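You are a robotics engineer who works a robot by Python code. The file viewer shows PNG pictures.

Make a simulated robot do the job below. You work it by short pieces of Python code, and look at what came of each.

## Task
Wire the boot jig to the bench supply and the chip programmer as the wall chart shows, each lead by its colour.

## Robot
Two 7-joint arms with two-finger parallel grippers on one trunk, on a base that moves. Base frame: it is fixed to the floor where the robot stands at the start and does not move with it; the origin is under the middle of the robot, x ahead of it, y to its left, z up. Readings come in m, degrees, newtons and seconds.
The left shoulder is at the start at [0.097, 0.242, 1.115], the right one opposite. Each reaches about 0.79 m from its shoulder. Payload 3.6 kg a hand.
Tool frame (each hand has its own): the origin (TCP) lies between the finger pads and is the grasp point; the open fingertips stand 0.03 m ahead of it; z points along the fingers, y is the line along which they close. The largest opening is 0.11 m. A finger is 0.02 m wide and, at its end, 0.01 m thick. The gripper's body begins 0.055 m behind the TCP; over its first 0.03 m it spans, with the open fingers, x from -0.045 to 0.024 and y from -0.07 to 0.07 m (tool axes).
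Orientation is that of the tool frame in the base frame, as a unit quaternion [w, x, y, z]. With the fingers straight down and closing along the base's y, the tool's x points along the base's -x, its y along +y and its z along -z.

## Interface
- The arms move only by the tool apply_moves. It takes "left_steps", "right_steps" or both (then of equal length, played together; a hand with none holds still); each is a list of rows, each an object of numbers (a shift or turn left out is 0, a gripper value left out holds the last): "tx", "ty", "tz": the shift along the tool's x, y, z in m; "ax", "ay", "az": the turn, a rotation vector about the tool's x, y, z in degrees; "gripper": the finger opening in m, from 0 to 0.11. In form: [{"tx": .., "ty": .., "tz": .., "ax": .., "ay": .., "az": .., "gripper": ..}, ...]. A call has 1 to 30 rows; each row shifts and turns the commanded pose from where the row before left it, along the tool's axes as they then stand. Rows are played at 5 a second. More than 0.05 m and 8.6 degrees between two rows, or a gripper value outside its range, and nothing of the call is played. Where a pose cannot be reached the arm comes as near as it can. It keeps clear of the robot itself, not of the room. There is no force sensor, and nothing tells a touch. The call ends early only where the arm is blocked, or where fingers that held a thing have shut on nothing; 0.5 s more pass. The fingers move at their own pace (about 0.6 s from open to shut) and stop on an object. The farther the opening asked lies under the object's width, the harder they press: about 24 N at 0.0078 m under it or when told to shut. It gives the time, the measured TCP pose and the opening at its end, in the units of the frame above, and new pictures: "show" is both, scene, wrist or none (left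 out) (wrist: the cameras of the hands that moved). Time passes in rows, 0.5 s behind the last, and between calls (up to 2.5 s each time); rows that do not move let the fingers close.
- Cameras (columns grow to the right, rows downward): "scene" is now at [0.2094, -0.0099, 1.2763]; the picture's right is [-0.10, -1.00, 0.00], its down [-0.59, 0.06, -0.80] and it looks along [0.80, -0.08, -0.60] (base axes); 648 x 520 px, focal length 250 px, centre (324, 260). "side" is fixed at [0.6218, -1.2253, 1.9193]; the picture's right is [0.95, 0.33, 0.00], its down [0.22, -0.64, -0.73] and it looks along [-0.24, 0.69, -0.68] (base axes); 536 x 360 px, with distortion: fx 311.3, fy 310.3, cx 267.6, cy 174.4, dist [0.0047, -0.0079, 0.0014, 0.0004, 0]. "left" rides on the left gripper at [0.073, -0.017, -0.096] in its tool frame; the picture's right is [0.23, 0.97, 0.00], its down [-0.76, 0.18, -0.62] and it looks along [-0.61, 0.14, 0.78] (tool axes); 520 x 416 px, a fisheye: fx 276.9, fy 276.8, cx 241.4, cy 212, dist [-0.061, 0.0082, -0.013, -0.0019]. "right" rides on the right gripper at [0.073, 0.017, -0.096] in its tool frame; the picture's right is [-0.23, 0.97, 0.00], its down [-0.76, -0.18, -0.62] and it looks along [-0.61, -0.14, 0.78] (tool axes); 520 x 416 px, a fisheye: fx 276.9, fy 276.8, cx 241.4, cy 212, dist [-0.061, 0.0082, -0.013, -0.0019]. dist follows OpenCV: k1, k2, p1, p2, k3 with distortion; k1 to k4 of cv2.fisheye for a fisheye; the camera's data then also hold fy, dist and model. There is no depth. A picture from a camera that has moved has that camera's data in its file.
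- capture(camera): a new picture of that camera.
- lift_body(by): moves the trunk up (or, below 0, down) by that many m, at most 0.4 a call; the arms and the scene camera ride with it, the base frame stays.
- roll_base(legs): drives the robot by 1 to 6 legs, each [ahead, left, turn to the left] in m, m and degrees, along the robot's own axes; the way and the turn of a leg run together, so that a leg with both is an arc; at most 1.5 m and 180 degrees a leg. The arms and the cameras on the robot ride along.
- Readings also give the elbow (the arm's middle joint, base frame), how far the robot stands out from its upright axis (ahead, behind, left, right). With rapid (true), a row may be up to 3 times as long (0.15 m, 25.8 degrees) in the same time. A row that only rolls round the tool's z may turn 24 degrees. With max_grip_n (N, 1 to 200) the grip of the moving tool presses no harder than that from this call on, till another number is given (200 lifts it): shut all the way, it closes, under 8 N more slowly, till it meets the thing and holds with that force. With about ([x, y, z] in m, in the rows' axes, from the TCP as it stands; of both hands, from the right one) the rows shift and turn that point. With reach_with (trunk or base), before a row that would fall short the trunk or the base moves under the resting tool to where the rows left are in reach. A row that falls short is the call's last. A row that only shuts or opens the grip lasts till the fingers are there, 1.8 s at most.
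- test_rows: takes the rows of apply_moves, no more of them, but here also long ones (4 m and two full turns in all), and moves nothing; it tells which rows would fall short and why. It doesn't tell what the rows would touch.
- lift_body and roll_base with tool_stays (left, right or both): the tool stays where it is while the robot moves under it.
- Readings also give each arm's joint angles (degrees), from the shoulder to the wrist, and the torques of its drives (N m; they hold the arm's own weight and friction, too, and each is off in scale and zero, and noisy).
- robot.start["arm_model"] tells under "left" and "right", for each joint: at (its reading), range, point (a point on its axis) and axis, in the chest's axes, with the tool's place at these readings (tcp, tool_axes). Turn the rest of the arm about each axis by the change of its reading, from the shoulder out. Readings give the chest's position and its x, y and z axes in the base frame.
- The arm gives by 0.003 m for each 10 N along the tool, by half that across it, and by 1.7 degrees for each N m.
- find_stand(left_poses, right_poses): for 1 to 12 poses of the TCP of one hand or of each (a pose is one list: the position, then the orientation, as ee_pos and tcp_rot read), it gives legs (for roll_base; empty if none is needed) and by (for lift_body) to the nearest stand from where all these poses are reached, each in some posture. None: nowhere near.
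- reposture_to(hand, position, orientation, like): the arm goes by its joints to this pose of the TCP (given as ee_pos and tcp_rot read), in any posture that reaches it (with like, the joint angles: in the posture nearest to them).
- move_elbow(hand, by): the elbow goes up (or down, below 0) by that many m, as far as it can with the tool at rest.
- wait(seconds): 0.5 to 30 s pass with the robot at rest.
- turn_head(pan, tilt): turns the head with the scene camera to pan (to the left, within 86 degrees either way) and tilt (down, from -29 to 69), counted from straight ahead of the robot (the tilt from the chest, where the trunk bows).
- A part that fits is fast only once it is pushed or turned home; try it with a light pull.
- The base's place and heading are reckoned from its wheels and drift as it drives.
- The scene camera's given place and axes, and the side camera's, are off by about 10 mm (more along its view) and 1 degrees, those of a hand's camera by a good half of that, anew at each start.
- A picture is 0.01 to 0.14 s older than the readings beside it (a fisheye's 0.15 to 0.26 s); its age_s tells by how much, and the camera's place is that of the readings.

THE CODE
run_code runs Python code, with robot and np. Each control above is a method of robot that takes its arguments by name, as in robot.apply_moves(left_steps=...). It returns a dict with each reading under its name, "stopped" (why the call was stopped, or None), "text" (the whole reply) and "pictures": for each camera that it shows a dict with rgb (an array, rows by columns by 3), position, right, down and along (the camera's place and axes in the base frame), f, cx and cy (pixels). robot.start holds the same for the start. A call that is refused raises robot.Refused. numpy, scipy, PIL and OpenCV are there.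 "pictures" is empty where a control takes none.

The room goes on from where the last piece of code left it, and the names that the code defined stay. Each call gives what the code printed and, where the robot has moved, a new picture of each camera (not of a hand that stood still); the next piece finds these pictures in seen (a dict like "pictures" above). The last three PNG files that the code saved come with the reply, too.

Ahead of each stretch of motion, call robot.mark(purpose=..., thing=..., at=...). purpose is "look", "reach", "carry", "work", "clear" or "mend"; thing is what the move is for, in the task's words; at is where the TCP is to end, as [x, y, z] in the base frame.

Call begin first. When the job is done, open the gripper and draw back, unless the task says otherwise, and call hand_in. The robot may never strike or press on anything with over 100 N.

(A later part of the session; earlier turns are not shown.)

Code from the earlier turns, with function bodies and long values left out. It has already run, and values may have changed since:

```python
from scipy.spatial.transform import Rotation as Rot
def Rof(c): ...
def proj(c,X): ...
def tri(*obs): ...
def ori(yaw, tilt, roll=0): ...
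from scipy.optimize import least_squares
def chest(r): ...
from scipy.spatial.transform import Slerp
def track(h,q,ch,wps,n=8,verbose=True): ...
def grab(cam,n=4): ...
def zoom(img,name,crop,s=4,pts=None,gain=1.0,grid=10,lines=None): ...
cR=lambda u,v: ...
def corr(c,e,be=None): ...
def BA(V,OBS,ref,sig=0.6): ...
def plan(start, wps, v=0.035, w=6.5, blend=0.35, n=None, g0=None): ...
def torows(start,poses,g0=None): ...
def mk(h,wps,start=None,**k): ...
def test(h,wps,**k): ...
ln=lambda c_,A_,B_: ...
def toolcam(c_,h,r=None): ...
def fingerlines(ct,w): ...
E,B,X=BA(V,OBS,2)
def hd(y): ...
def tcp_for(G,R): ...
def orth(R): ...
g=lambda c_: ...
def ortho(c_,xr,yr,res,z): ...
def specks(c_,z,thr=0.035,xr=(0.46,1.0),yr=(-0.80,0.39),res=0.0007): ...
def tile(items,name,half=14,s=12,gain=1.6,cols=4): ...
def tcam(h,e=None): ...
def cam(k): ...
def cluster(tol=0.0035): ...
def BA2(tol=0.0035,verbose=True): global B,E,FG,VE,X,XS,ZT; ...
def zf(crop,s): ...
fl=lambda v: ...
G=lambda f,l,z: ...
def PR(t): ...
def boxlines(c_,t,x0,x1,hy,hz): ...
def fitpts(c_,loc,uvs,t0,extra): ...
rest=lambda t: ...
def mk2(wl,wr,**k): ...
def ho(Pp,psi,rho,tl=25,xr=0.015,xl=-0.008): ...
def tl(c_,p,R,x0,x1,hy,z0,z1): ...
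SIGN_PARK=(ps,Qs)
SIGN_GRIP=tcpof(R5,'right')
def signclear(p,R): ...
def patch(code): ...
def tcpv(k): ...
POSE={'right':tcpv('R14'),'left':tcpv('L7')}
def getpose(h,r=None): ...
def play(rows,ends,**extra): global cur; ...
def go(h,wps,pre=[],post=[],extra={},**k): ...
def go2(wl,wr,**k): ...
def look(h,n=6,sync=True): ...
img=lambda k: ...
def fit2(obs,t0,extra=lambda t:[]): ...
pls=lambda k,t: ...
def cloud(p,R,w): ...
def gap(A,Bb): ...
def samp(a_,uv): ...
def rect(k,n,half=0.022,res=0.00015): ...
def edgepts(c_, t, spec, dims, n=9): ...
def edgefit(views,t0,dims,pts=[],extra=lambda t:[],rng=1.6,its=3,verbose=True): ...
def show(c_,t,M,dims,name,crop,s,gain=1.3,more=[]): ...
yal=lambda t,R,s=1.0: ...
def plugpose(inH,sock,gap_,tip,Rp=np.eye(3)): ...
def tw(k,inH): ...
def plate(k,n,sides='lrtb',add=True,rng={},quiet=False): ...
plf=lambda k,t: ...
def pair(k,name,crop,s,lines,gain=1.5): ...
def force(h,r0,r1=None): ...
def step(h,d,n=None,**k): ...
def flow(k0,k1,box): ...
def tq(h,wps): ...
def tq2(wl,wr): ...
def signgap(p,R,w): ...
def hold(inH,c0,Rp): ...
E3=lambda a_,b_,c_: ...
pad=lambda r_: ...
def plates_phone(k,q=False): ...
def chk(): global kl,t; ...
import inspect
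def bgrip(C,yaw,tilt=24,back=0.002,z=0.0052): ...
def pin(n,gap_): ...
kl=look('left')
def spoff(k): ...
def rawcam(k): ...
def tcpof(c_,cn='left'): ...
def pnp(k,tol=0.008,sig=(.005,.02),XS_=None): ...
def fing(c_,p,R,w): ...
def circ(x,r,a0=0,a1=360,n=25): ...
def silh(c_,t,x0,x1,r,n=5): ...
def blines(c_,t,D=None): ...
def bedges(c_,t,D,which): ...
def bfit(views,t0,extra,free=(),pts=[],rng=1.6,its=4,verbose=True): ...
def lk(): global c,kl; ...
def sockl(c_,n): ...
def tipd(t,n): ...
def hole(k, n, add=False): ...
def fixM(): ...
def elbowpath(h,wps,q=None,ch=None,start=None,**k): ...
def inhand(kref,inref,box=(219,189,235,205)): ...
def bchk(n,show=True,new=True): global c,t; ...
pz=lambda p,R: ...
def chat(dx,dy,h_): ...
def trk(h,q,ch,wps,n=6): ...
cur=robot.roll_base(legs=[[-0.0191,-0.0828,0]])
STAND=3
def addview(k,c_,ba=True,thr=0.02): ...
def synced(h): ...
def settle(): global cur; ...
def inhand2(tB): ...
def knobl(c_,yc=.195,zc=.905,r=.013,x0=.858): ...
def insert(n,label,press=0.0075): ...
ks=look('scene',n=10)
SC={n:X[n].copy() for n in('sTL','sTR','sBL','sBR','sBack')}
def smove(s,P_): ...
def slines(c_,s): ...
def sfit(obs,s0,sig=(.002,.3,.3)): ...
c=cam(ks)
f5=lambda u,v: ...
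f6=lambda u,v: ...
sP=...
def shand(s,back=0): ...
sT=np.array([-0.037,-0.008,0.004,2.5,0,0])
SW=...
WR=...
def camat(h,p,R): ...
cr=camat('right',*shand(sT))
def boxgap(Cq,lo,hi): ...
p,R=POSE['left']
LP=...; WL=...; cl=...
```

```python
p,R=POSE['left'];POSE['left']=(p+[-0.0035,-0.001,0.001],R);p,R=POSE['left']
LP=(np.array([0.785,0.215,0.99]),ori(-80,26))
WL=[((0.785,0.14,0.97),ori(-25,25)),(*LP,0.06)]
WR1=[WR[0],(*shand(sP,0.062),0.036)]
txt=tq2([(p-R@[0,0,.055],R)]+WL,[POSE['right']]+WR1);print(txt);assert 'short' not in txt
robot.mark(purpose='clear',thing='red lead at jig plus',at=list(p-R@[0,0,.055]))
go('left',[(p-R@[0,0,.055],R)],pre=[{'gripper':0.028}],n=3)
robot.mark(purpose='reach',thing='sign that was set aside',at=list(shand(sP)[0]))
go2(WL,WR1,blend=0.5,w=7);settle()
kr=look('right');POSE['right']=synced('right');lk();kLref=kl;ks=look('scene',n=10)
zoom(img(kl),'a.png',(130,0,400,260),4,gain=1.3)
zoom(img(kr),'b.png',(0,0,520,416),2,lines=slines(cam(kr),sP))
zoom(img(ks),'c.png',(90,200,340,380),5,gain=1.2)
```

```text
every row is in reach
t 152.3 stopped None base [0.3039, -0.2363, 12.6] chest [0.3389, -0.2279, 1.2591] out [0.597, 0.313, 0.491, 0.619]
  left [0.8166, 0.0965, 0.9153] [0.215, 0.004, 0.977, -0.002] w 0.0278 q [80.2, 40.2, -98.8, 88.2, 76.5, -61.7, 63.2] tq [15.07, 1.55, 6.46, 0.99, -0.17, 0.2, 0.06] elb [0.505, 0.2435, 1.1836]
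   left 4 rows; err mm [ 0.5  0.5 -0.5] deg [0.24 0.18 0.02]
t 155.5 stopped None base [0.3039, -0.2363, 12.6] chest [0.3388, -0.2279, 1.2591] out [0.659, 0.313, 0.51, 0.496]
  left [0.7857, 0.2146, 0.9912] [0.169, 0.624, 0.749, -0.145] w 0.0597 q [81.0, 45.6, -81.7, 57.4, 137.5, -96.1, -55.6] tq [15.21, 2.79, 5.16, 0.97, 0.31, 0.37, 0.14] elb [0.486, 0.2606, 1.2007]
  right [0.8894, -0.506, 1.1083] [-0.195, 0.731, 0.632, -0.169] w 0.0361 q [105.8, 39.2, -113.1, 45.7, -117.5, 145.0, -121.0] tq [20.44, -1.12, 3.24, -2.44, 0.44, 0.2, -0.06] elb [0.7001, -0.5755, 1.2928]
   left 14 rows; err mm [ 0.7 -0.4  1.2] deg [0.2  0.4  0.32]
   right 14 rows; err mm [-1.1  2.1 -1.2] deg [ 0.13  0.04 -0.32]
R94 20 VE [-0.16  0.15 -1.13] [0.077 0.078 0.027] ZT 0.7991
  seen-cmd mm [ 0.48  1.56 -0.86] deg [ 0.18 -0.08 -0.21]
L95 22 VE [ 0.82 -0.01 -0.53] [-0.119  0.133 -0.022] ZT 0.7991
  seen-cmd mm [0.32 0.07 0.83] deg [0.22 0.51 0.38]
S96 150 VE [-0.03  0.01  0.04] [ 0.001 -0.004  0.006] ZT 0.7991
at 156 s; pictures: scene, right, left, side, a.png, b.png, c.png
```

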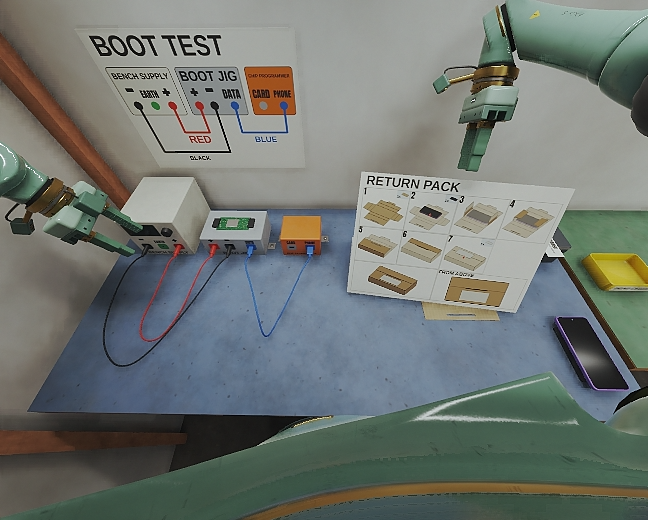

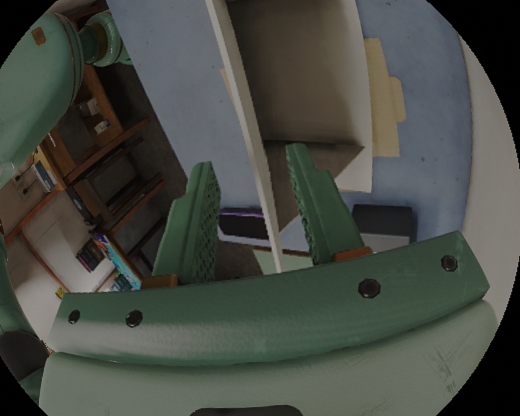

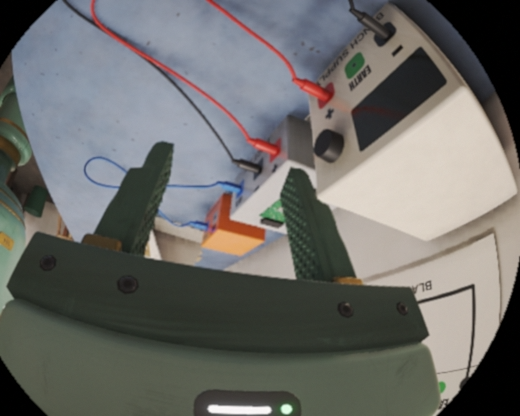

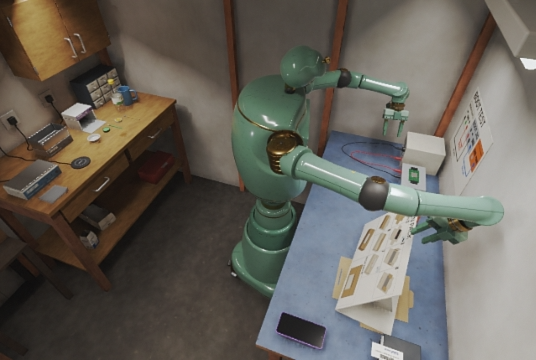

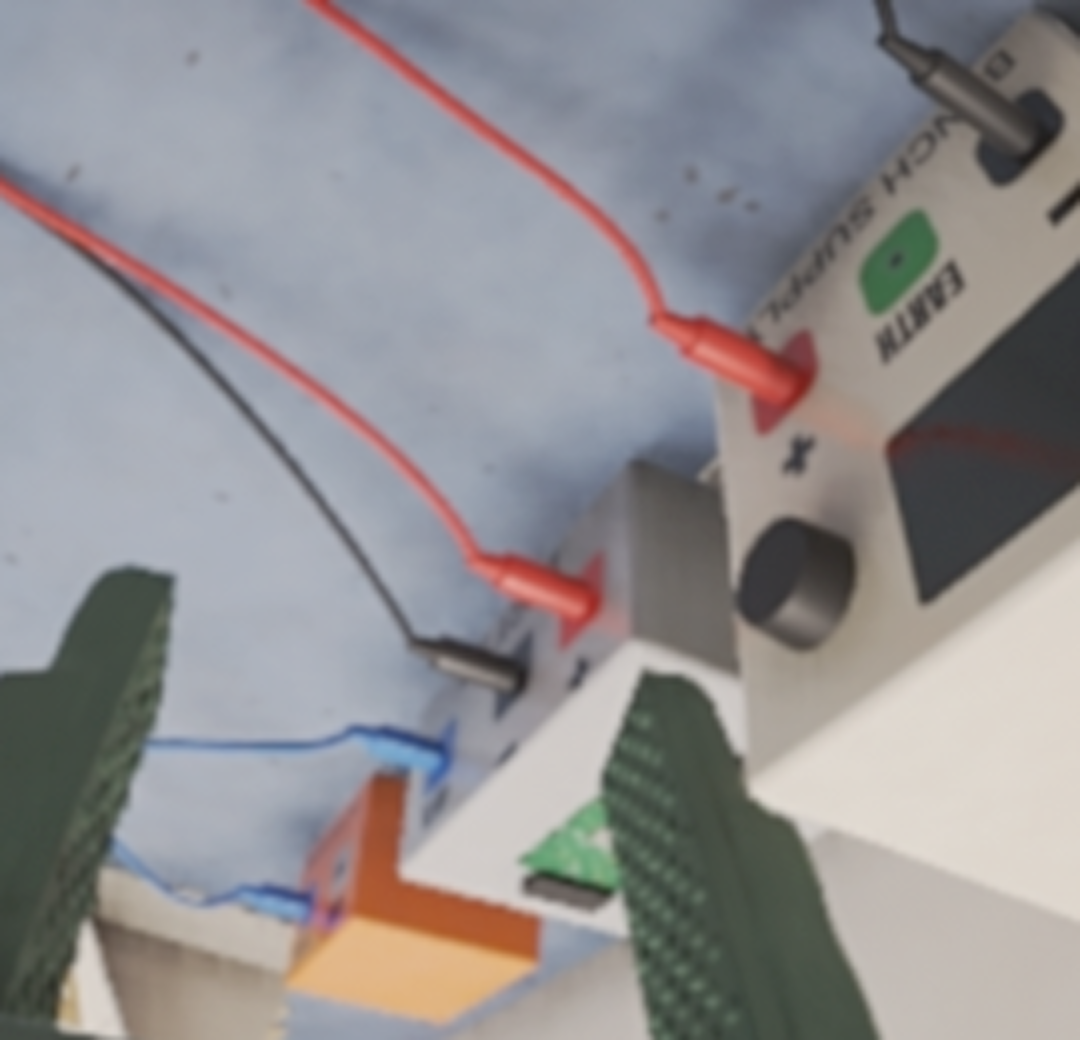

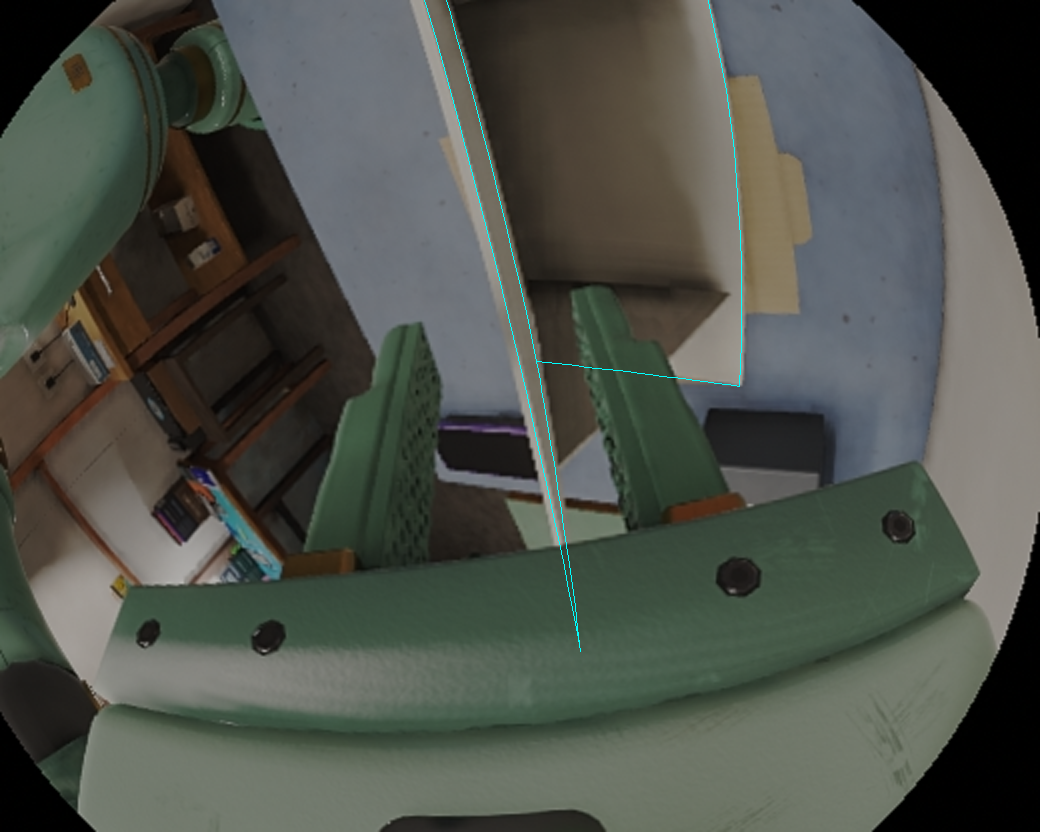

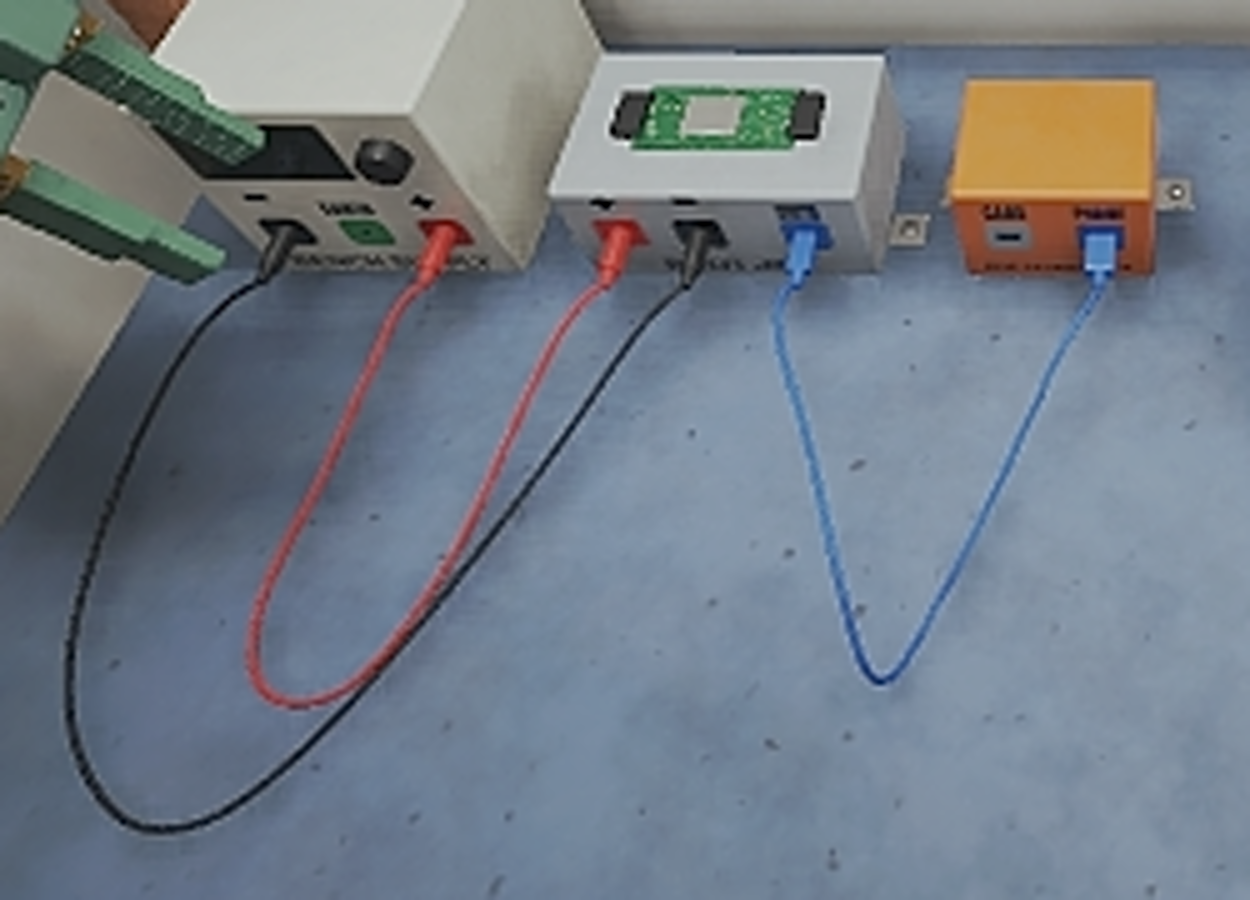

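```python
go('right',[shand(sP)],n=4,post=[{},{'gripper':0.0}]);rR0=cur
assert 0.001<cur['right_width']<0.005
robot.mark(purpose='carry',thing='sign, back to its place',at=list(shand(sT)[0]))
go('right',[shand(sP+[-0.004,0,0.04,0,0,0])],n=4);settle()
ks=look('scene',n=8);c=cam(ks);s1=sP+[-0.004,0,0.04,0,0,0]
zoom(img(ks),'a.png',(335,135,600,330),5,lines=slines(c,s1))
print(force('right',rR0))
```

```text
t 157.6 stopped None base [0.3039, -0.2363, 12.6] chest [0.3389, -0.2278, 1.2591] out [0.629, 0.313, 0.51, 0.522]
  right [0.8594, -0.5054, 1.056] [-0.194, 0.729, 0.634, -0.17] w 0.0026 q [98.7, 47.7, -104.5, 61.2, -115.3, 134.0, -105.3] tq [19.2, -0.88, 3.71, -1.76, 0.47, 0.27, -0.04] elb [0.685, -0.6157, 1.2641]
   right 6 rows; err mm [-0.5 -1.4  0.3] deg [0.06 0.05 0.03]
t 158.7 stopped None base [0.3039, -0.2363, 12.6] chest [0.3389, -0.2279, 1.2592] out [0.629, 0.313, 0.51, 0.527]
  right [0.8557, -0.5043, 1.0955] [-0.192, 0.731, 0.633, -0.168] w 0.0026 q [104.8, 48.8, -106.8, 64.1, -116.3, 139.0, -106.5] tq [19.37, -0.87, 4.68, -1.44, 0.77, 0.39, -0.06] elb [0.6796, -0.6213, 1.2863]
   right 4 rows; err mm [-0.2 -0.3 -0.2] deg [-0.03 -0.28 -0.2 ]
S97 153 VE [-0.    0.    0.01] [ 0.003 -0.008  0.001] ZT 0.7991
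[0.5 0.7 2.2]
at 159 s; pictures: scene, right, side, a.png
```

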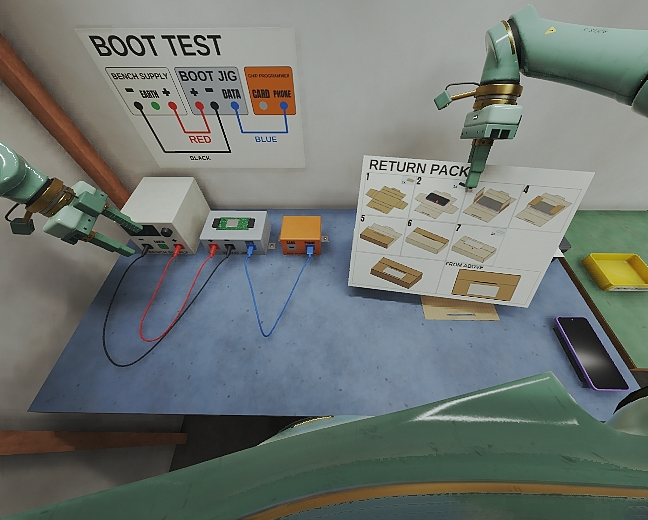

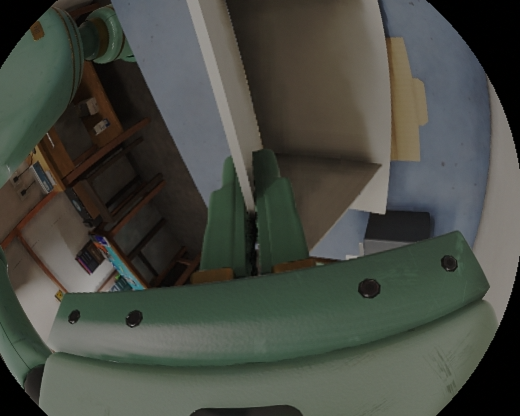

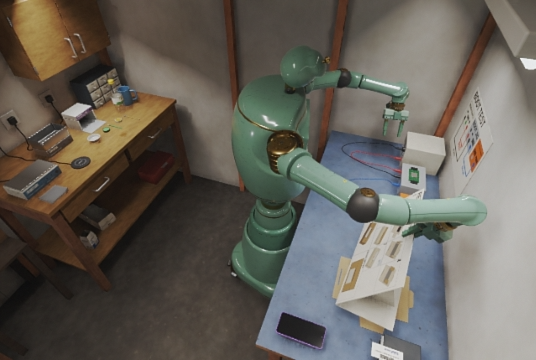

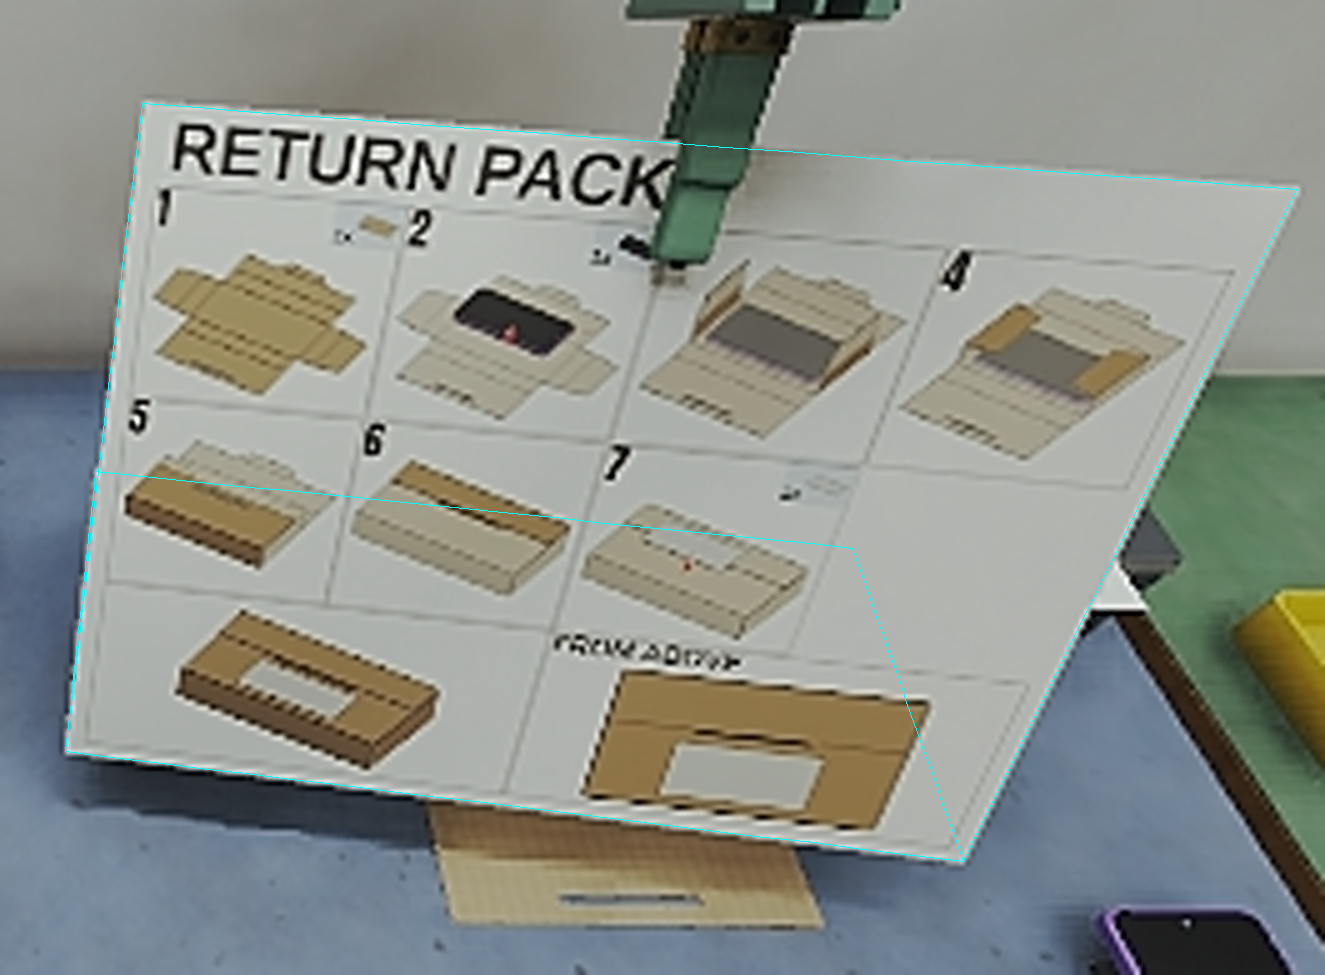

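```python
s1=np.array([-0.058,-0.008,0.036,2.5,0,0])
SW=[[-0.035,-0.365,0.085,-3,0,0],[-0.065,-0.25,0.092,0,0,0],[-0.065,-0.008,0.088,2.5,0,0],s1]
W=[shand(s) for s in SW]
rows=mk('right',W,v=0.026,w=5,blend=0.4);txt=robot.test_rows(right_steps=rows)['text'];print(len(rows),txt);assert 'every row' in txt
go('right',W,v=0.026,w=5,blend=0.4);settle()
def sview(s):
    global cS,cL,cR
    cS,cL,cR=[corr(grab(h,6),E[h],B[STAND]) for h in('scene','left','right')]
    zoom(cS['rgb'],'a.png',(90,140,450,400),3,lines=slines(cS,s))
    zoom(cL['rgb'],'b.png',(20,0,380,260),4,gain=1.3)
    zoom(cR['rgb'],'c.png',(260,0,520,260),4,gain=1.5)
sview(s1)
```

```text
23 every row is in reach
t 164.9 stopped None base [0.3039, -0.2363, 12.6] chest [0.3393, -0.227, 1.2576] out [0.629, 0.313, 0.511, 0.295]
  right [0.7453, -0.1047, 1.0886] [-0.18, 0.68, 0.686, -0.185] w 0.0026 q [94.8, 0.1, -89.5, 56.3, -106.8, 125.7, -63.0] tq [22.41, 0.32, 4.4, -0.31, 1.07, 0.42, -0.06] elb [0.7098, -0.3637, 1.252]
   right 23 rows; err mm [-0.7 -1.  -1. ] deg [-0.32 -0.09  0.11]
at 165 s; pictures: scene, right, side, a.png, b.png, c.png
```

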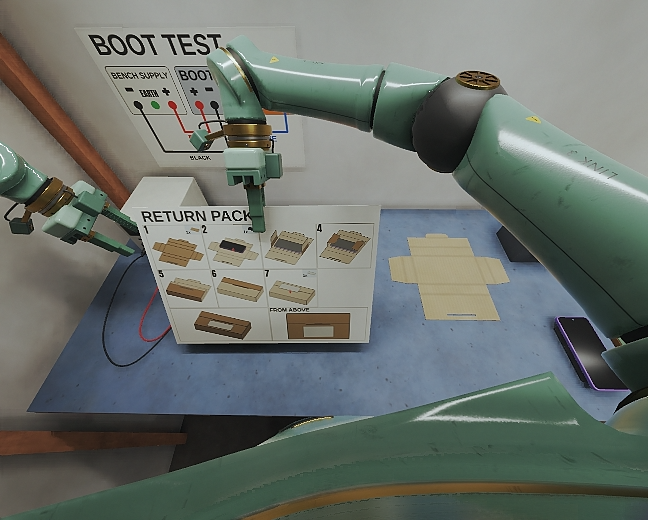

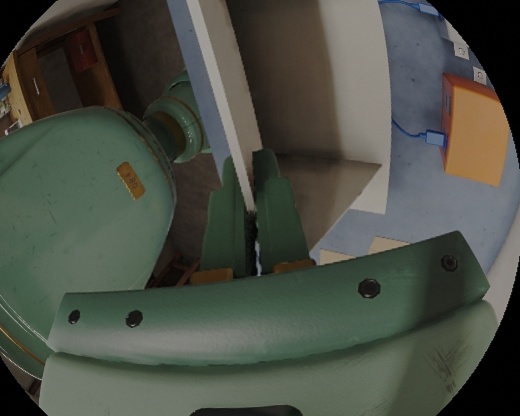

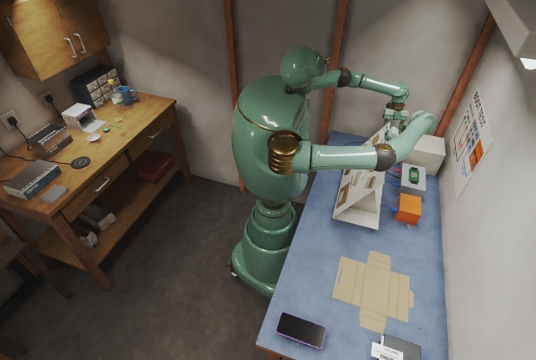

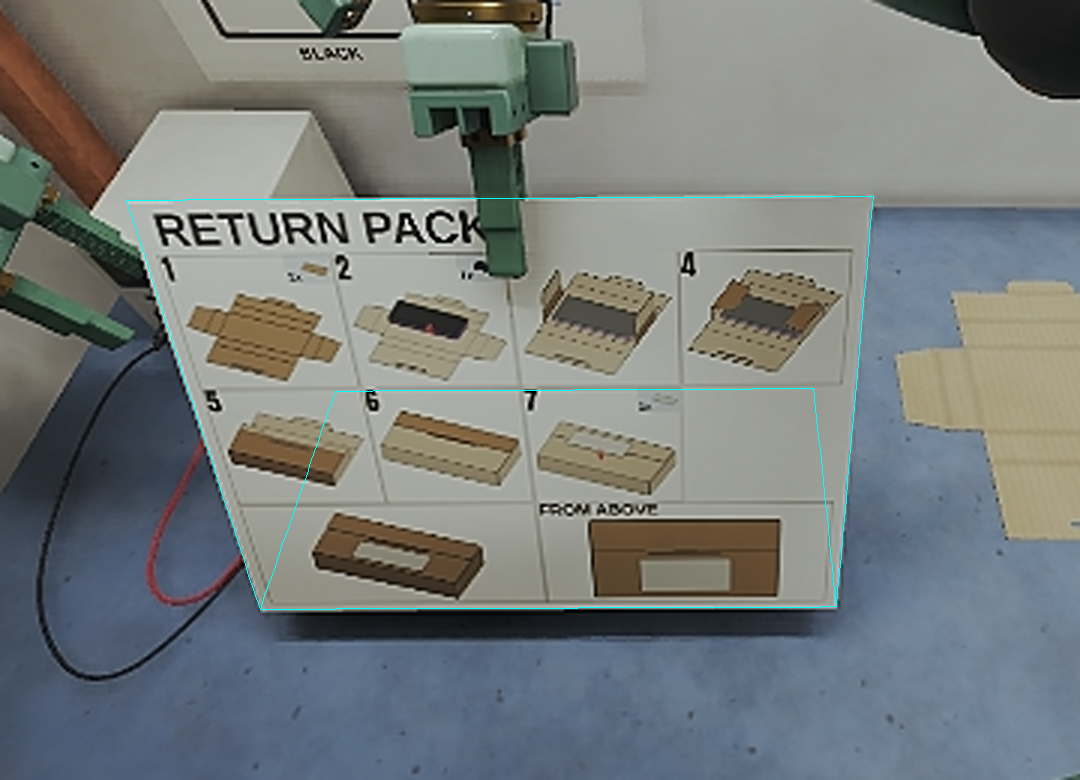

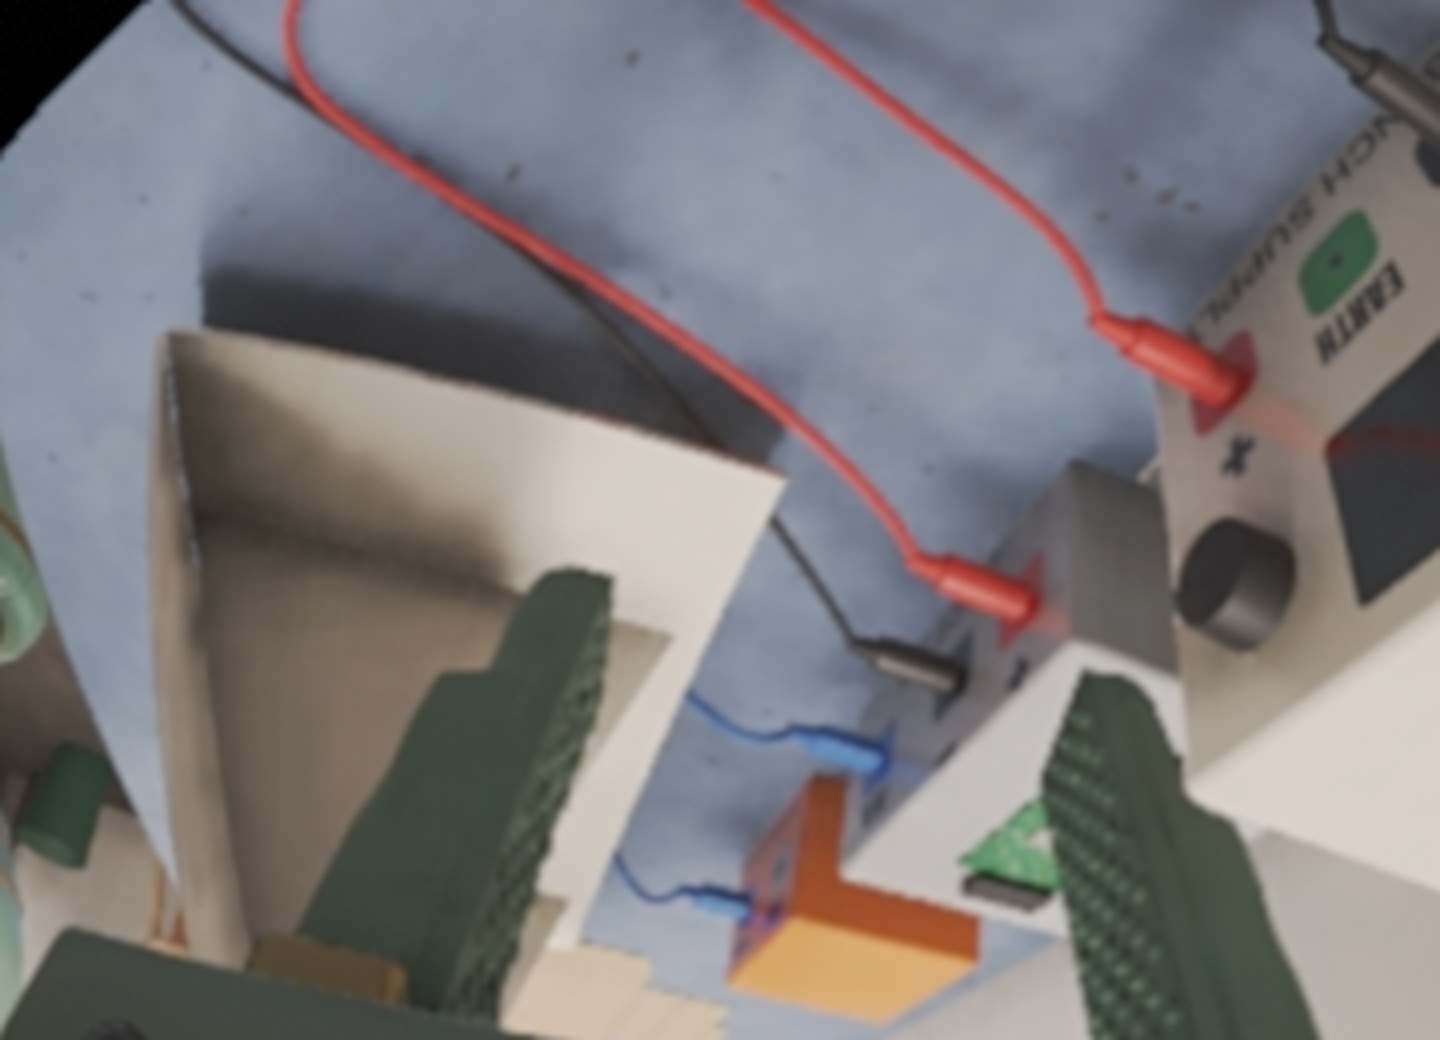

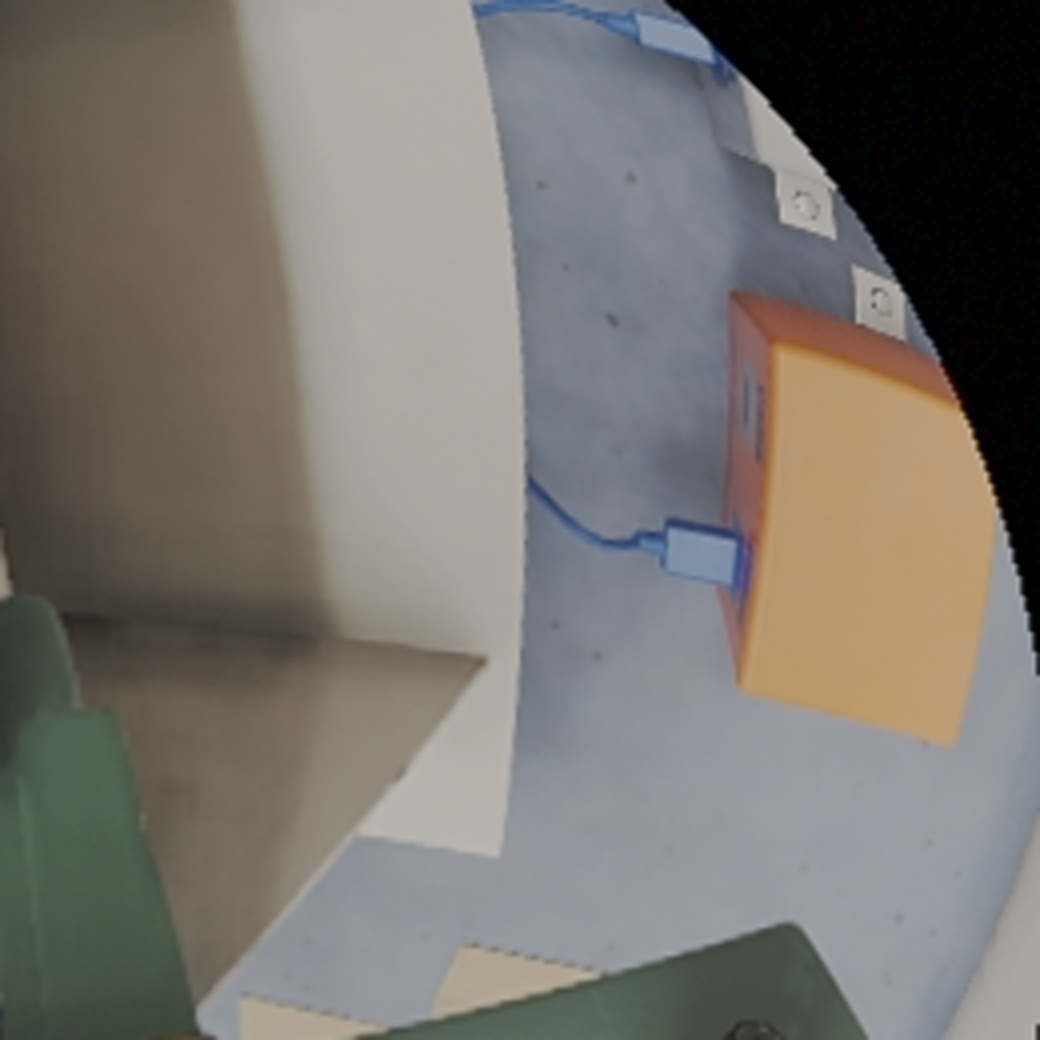

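```python
rR1=cur;cL0,cR0=cL,cR
s1=np.array([-0.044,-0.008,0.012,2.5,0,0])
go('right',[shand([-0.054,-0.008,0.02,2.5,0,0]),shand(s1)],n=6,blend=0.5);settle();print(force('right',rR1))
sview(s1)
```

```text
t 167.1 stopped None base [0.3039, -0.2363, 12.6] chest [0.3392, -0.227, 1.2576] out [0.629, 0.313, 0.511, 0.297]
  right [0.7596, -0.1054, 1.0651] [-0.182, 0.679, 0.686, -0.186] w 0.0026 q [93.2, -1.8, -91.7, 50.4, -107.0, 124.9, -67.5] tq [23.01, 0.25, 3.82, -0.38, 0.82, 0.37, -0.03] elb [0.7066, -0.3527, 1.2448]
   right 6 rows; err mm [-0.4 -1.7 -0.5] deg [-0.22  0.17  0.17]
[ 0.5 -1.1 -1. ]
at 168 s; pictures: scene, right, side, a.png, b.png, c.png
```

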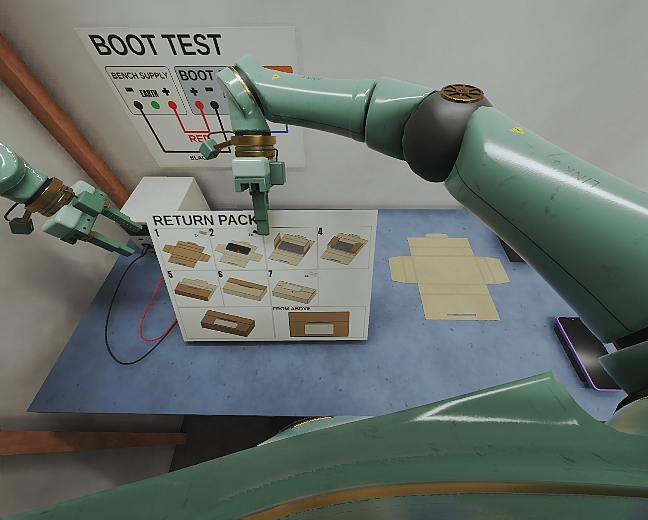

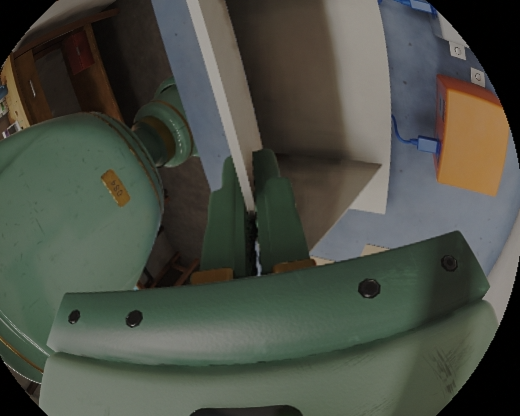

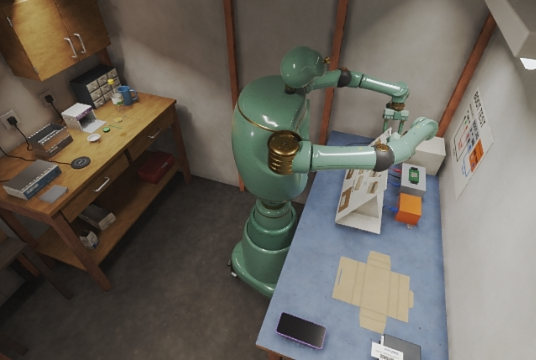

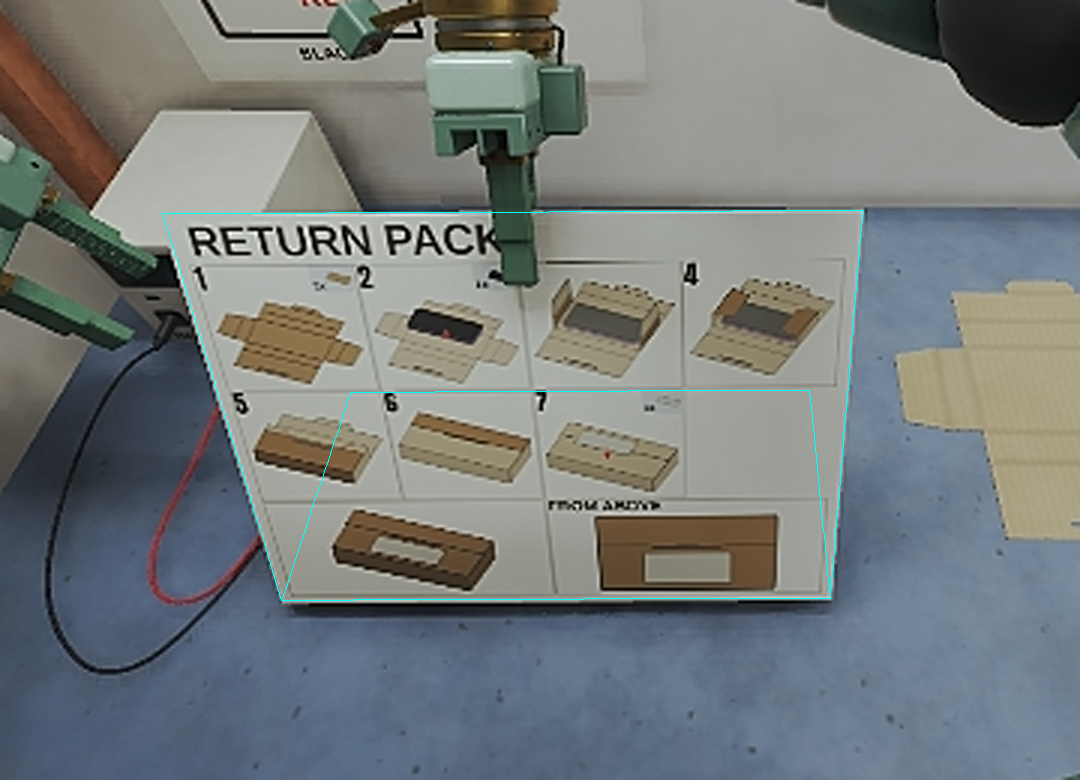

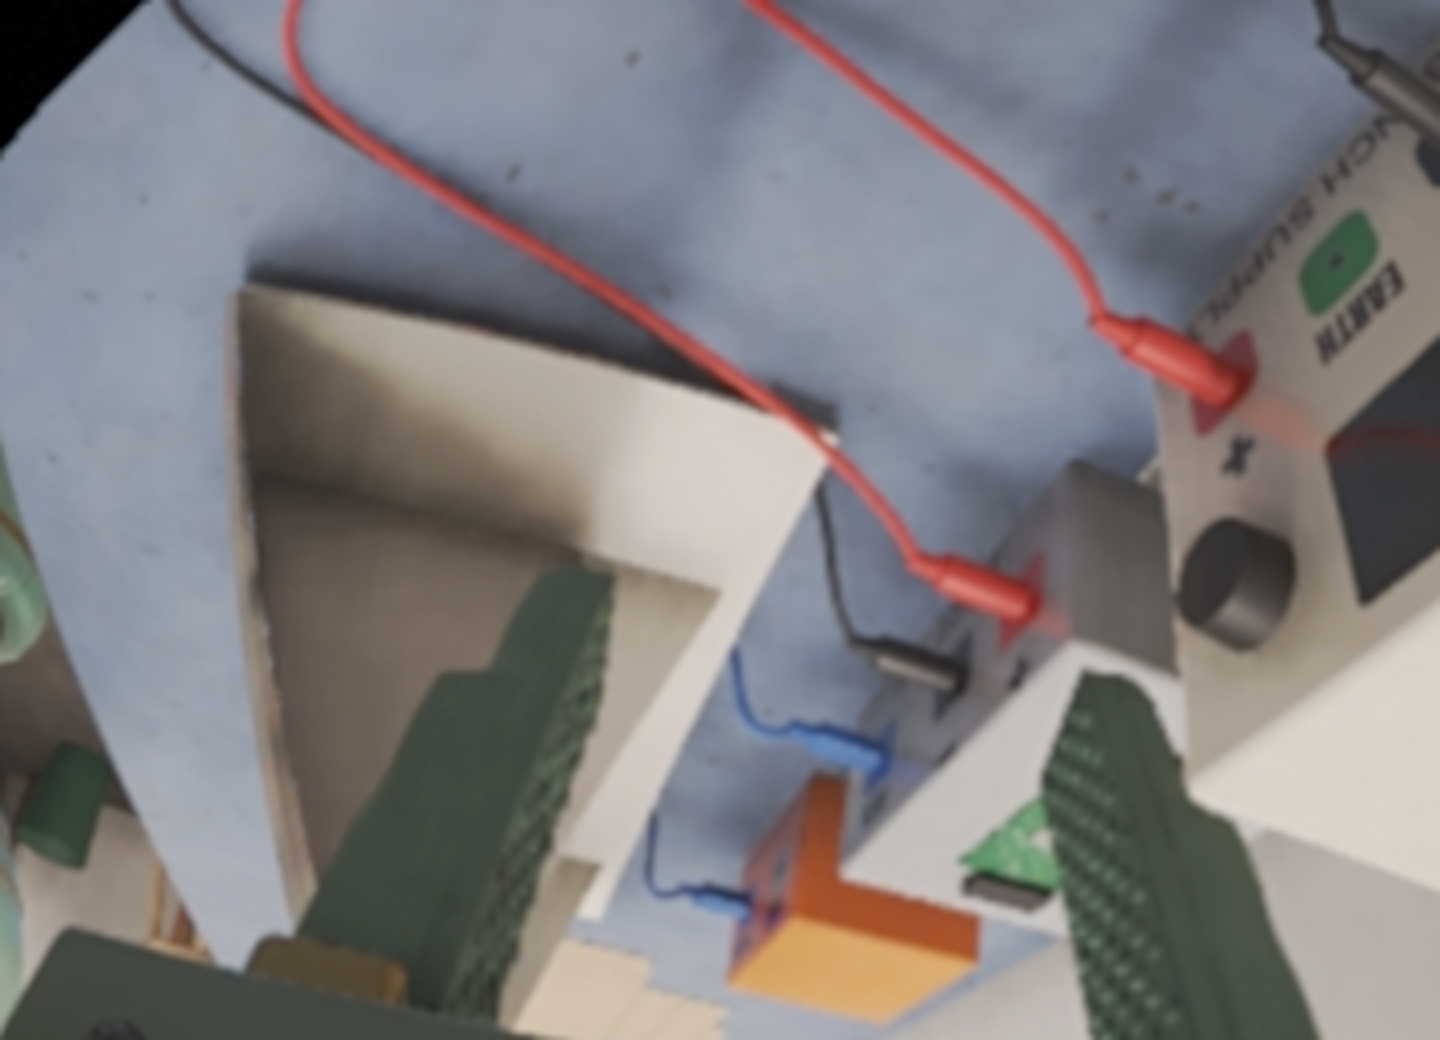

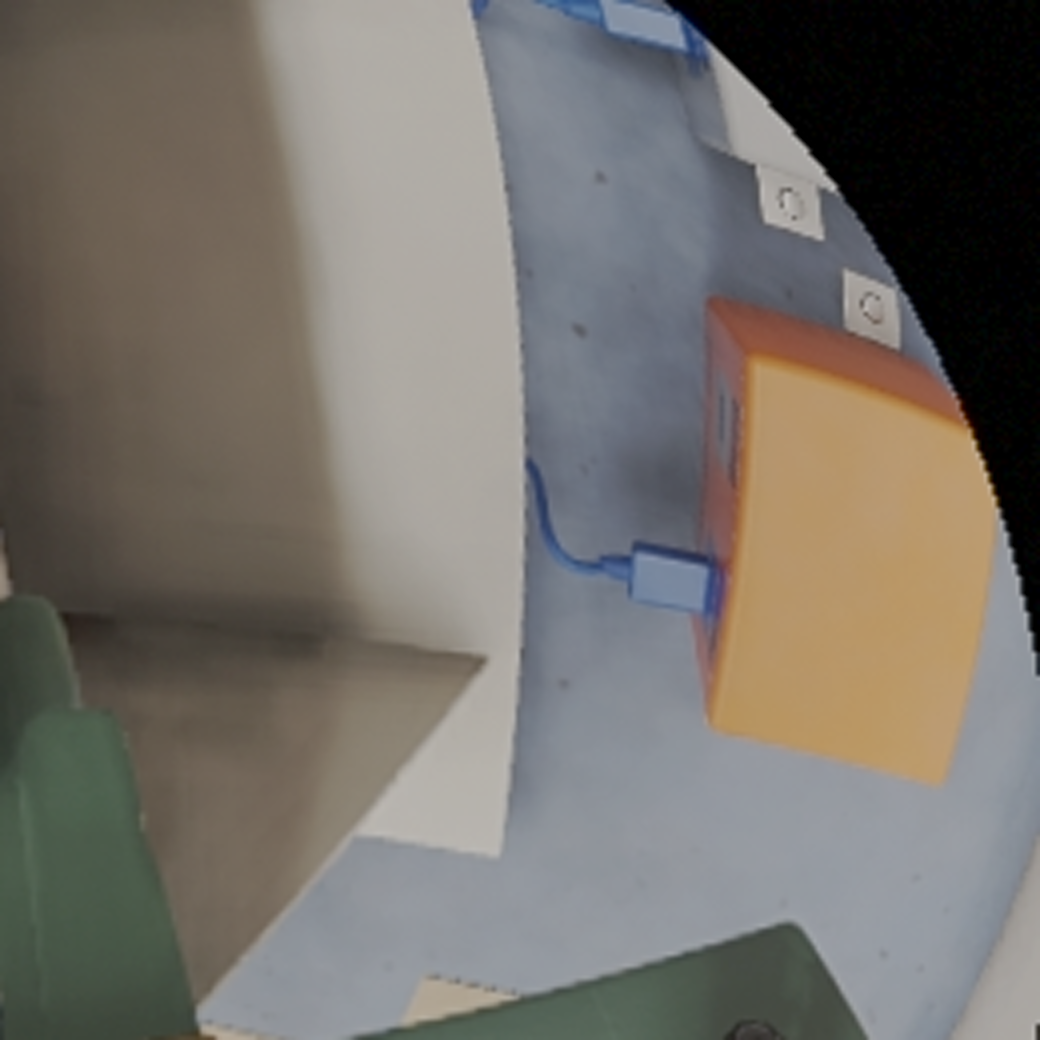

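```python
s1=np.array([-0.034,-0.005,0.004,2.5,0,0])
go('right',[shand([-0.036,-0.005,0.009,2.5,0,0]),shand(s1)],n=4,blend=0.5);settle();print(force('right',rR1),force('right',rR0))
sview(s1)
```

```text
t 168.6 stopped None base [0.3039, -0.2364, 12.6] chest [0.3388, -0.2272, 1.2576] out [0.632, 0.313, 0.511, 0.299]
  right [0.768, -0.1013, 1.0591] [-0.182, 0.68, 0.685, -0.187] w 0.0026 q [93.1, -4.7, -93.6, 43.8, -107.0, 125.9, -72.0] tq [20.95, 0.38, 3.11, -0.71, 0.23, -0.1, -0.01] elb [0.7019, -0.3362, 1.2433]
   right 4 rows; err mm [-2.  -0.6  1.5] deg [-0.34  0.24  0.04]
[ 1.2 -1.  -4. ] [1.6 0.  0.2]
at 169 s; pictures: scene, right, side, a.png, b.png, c.png
```

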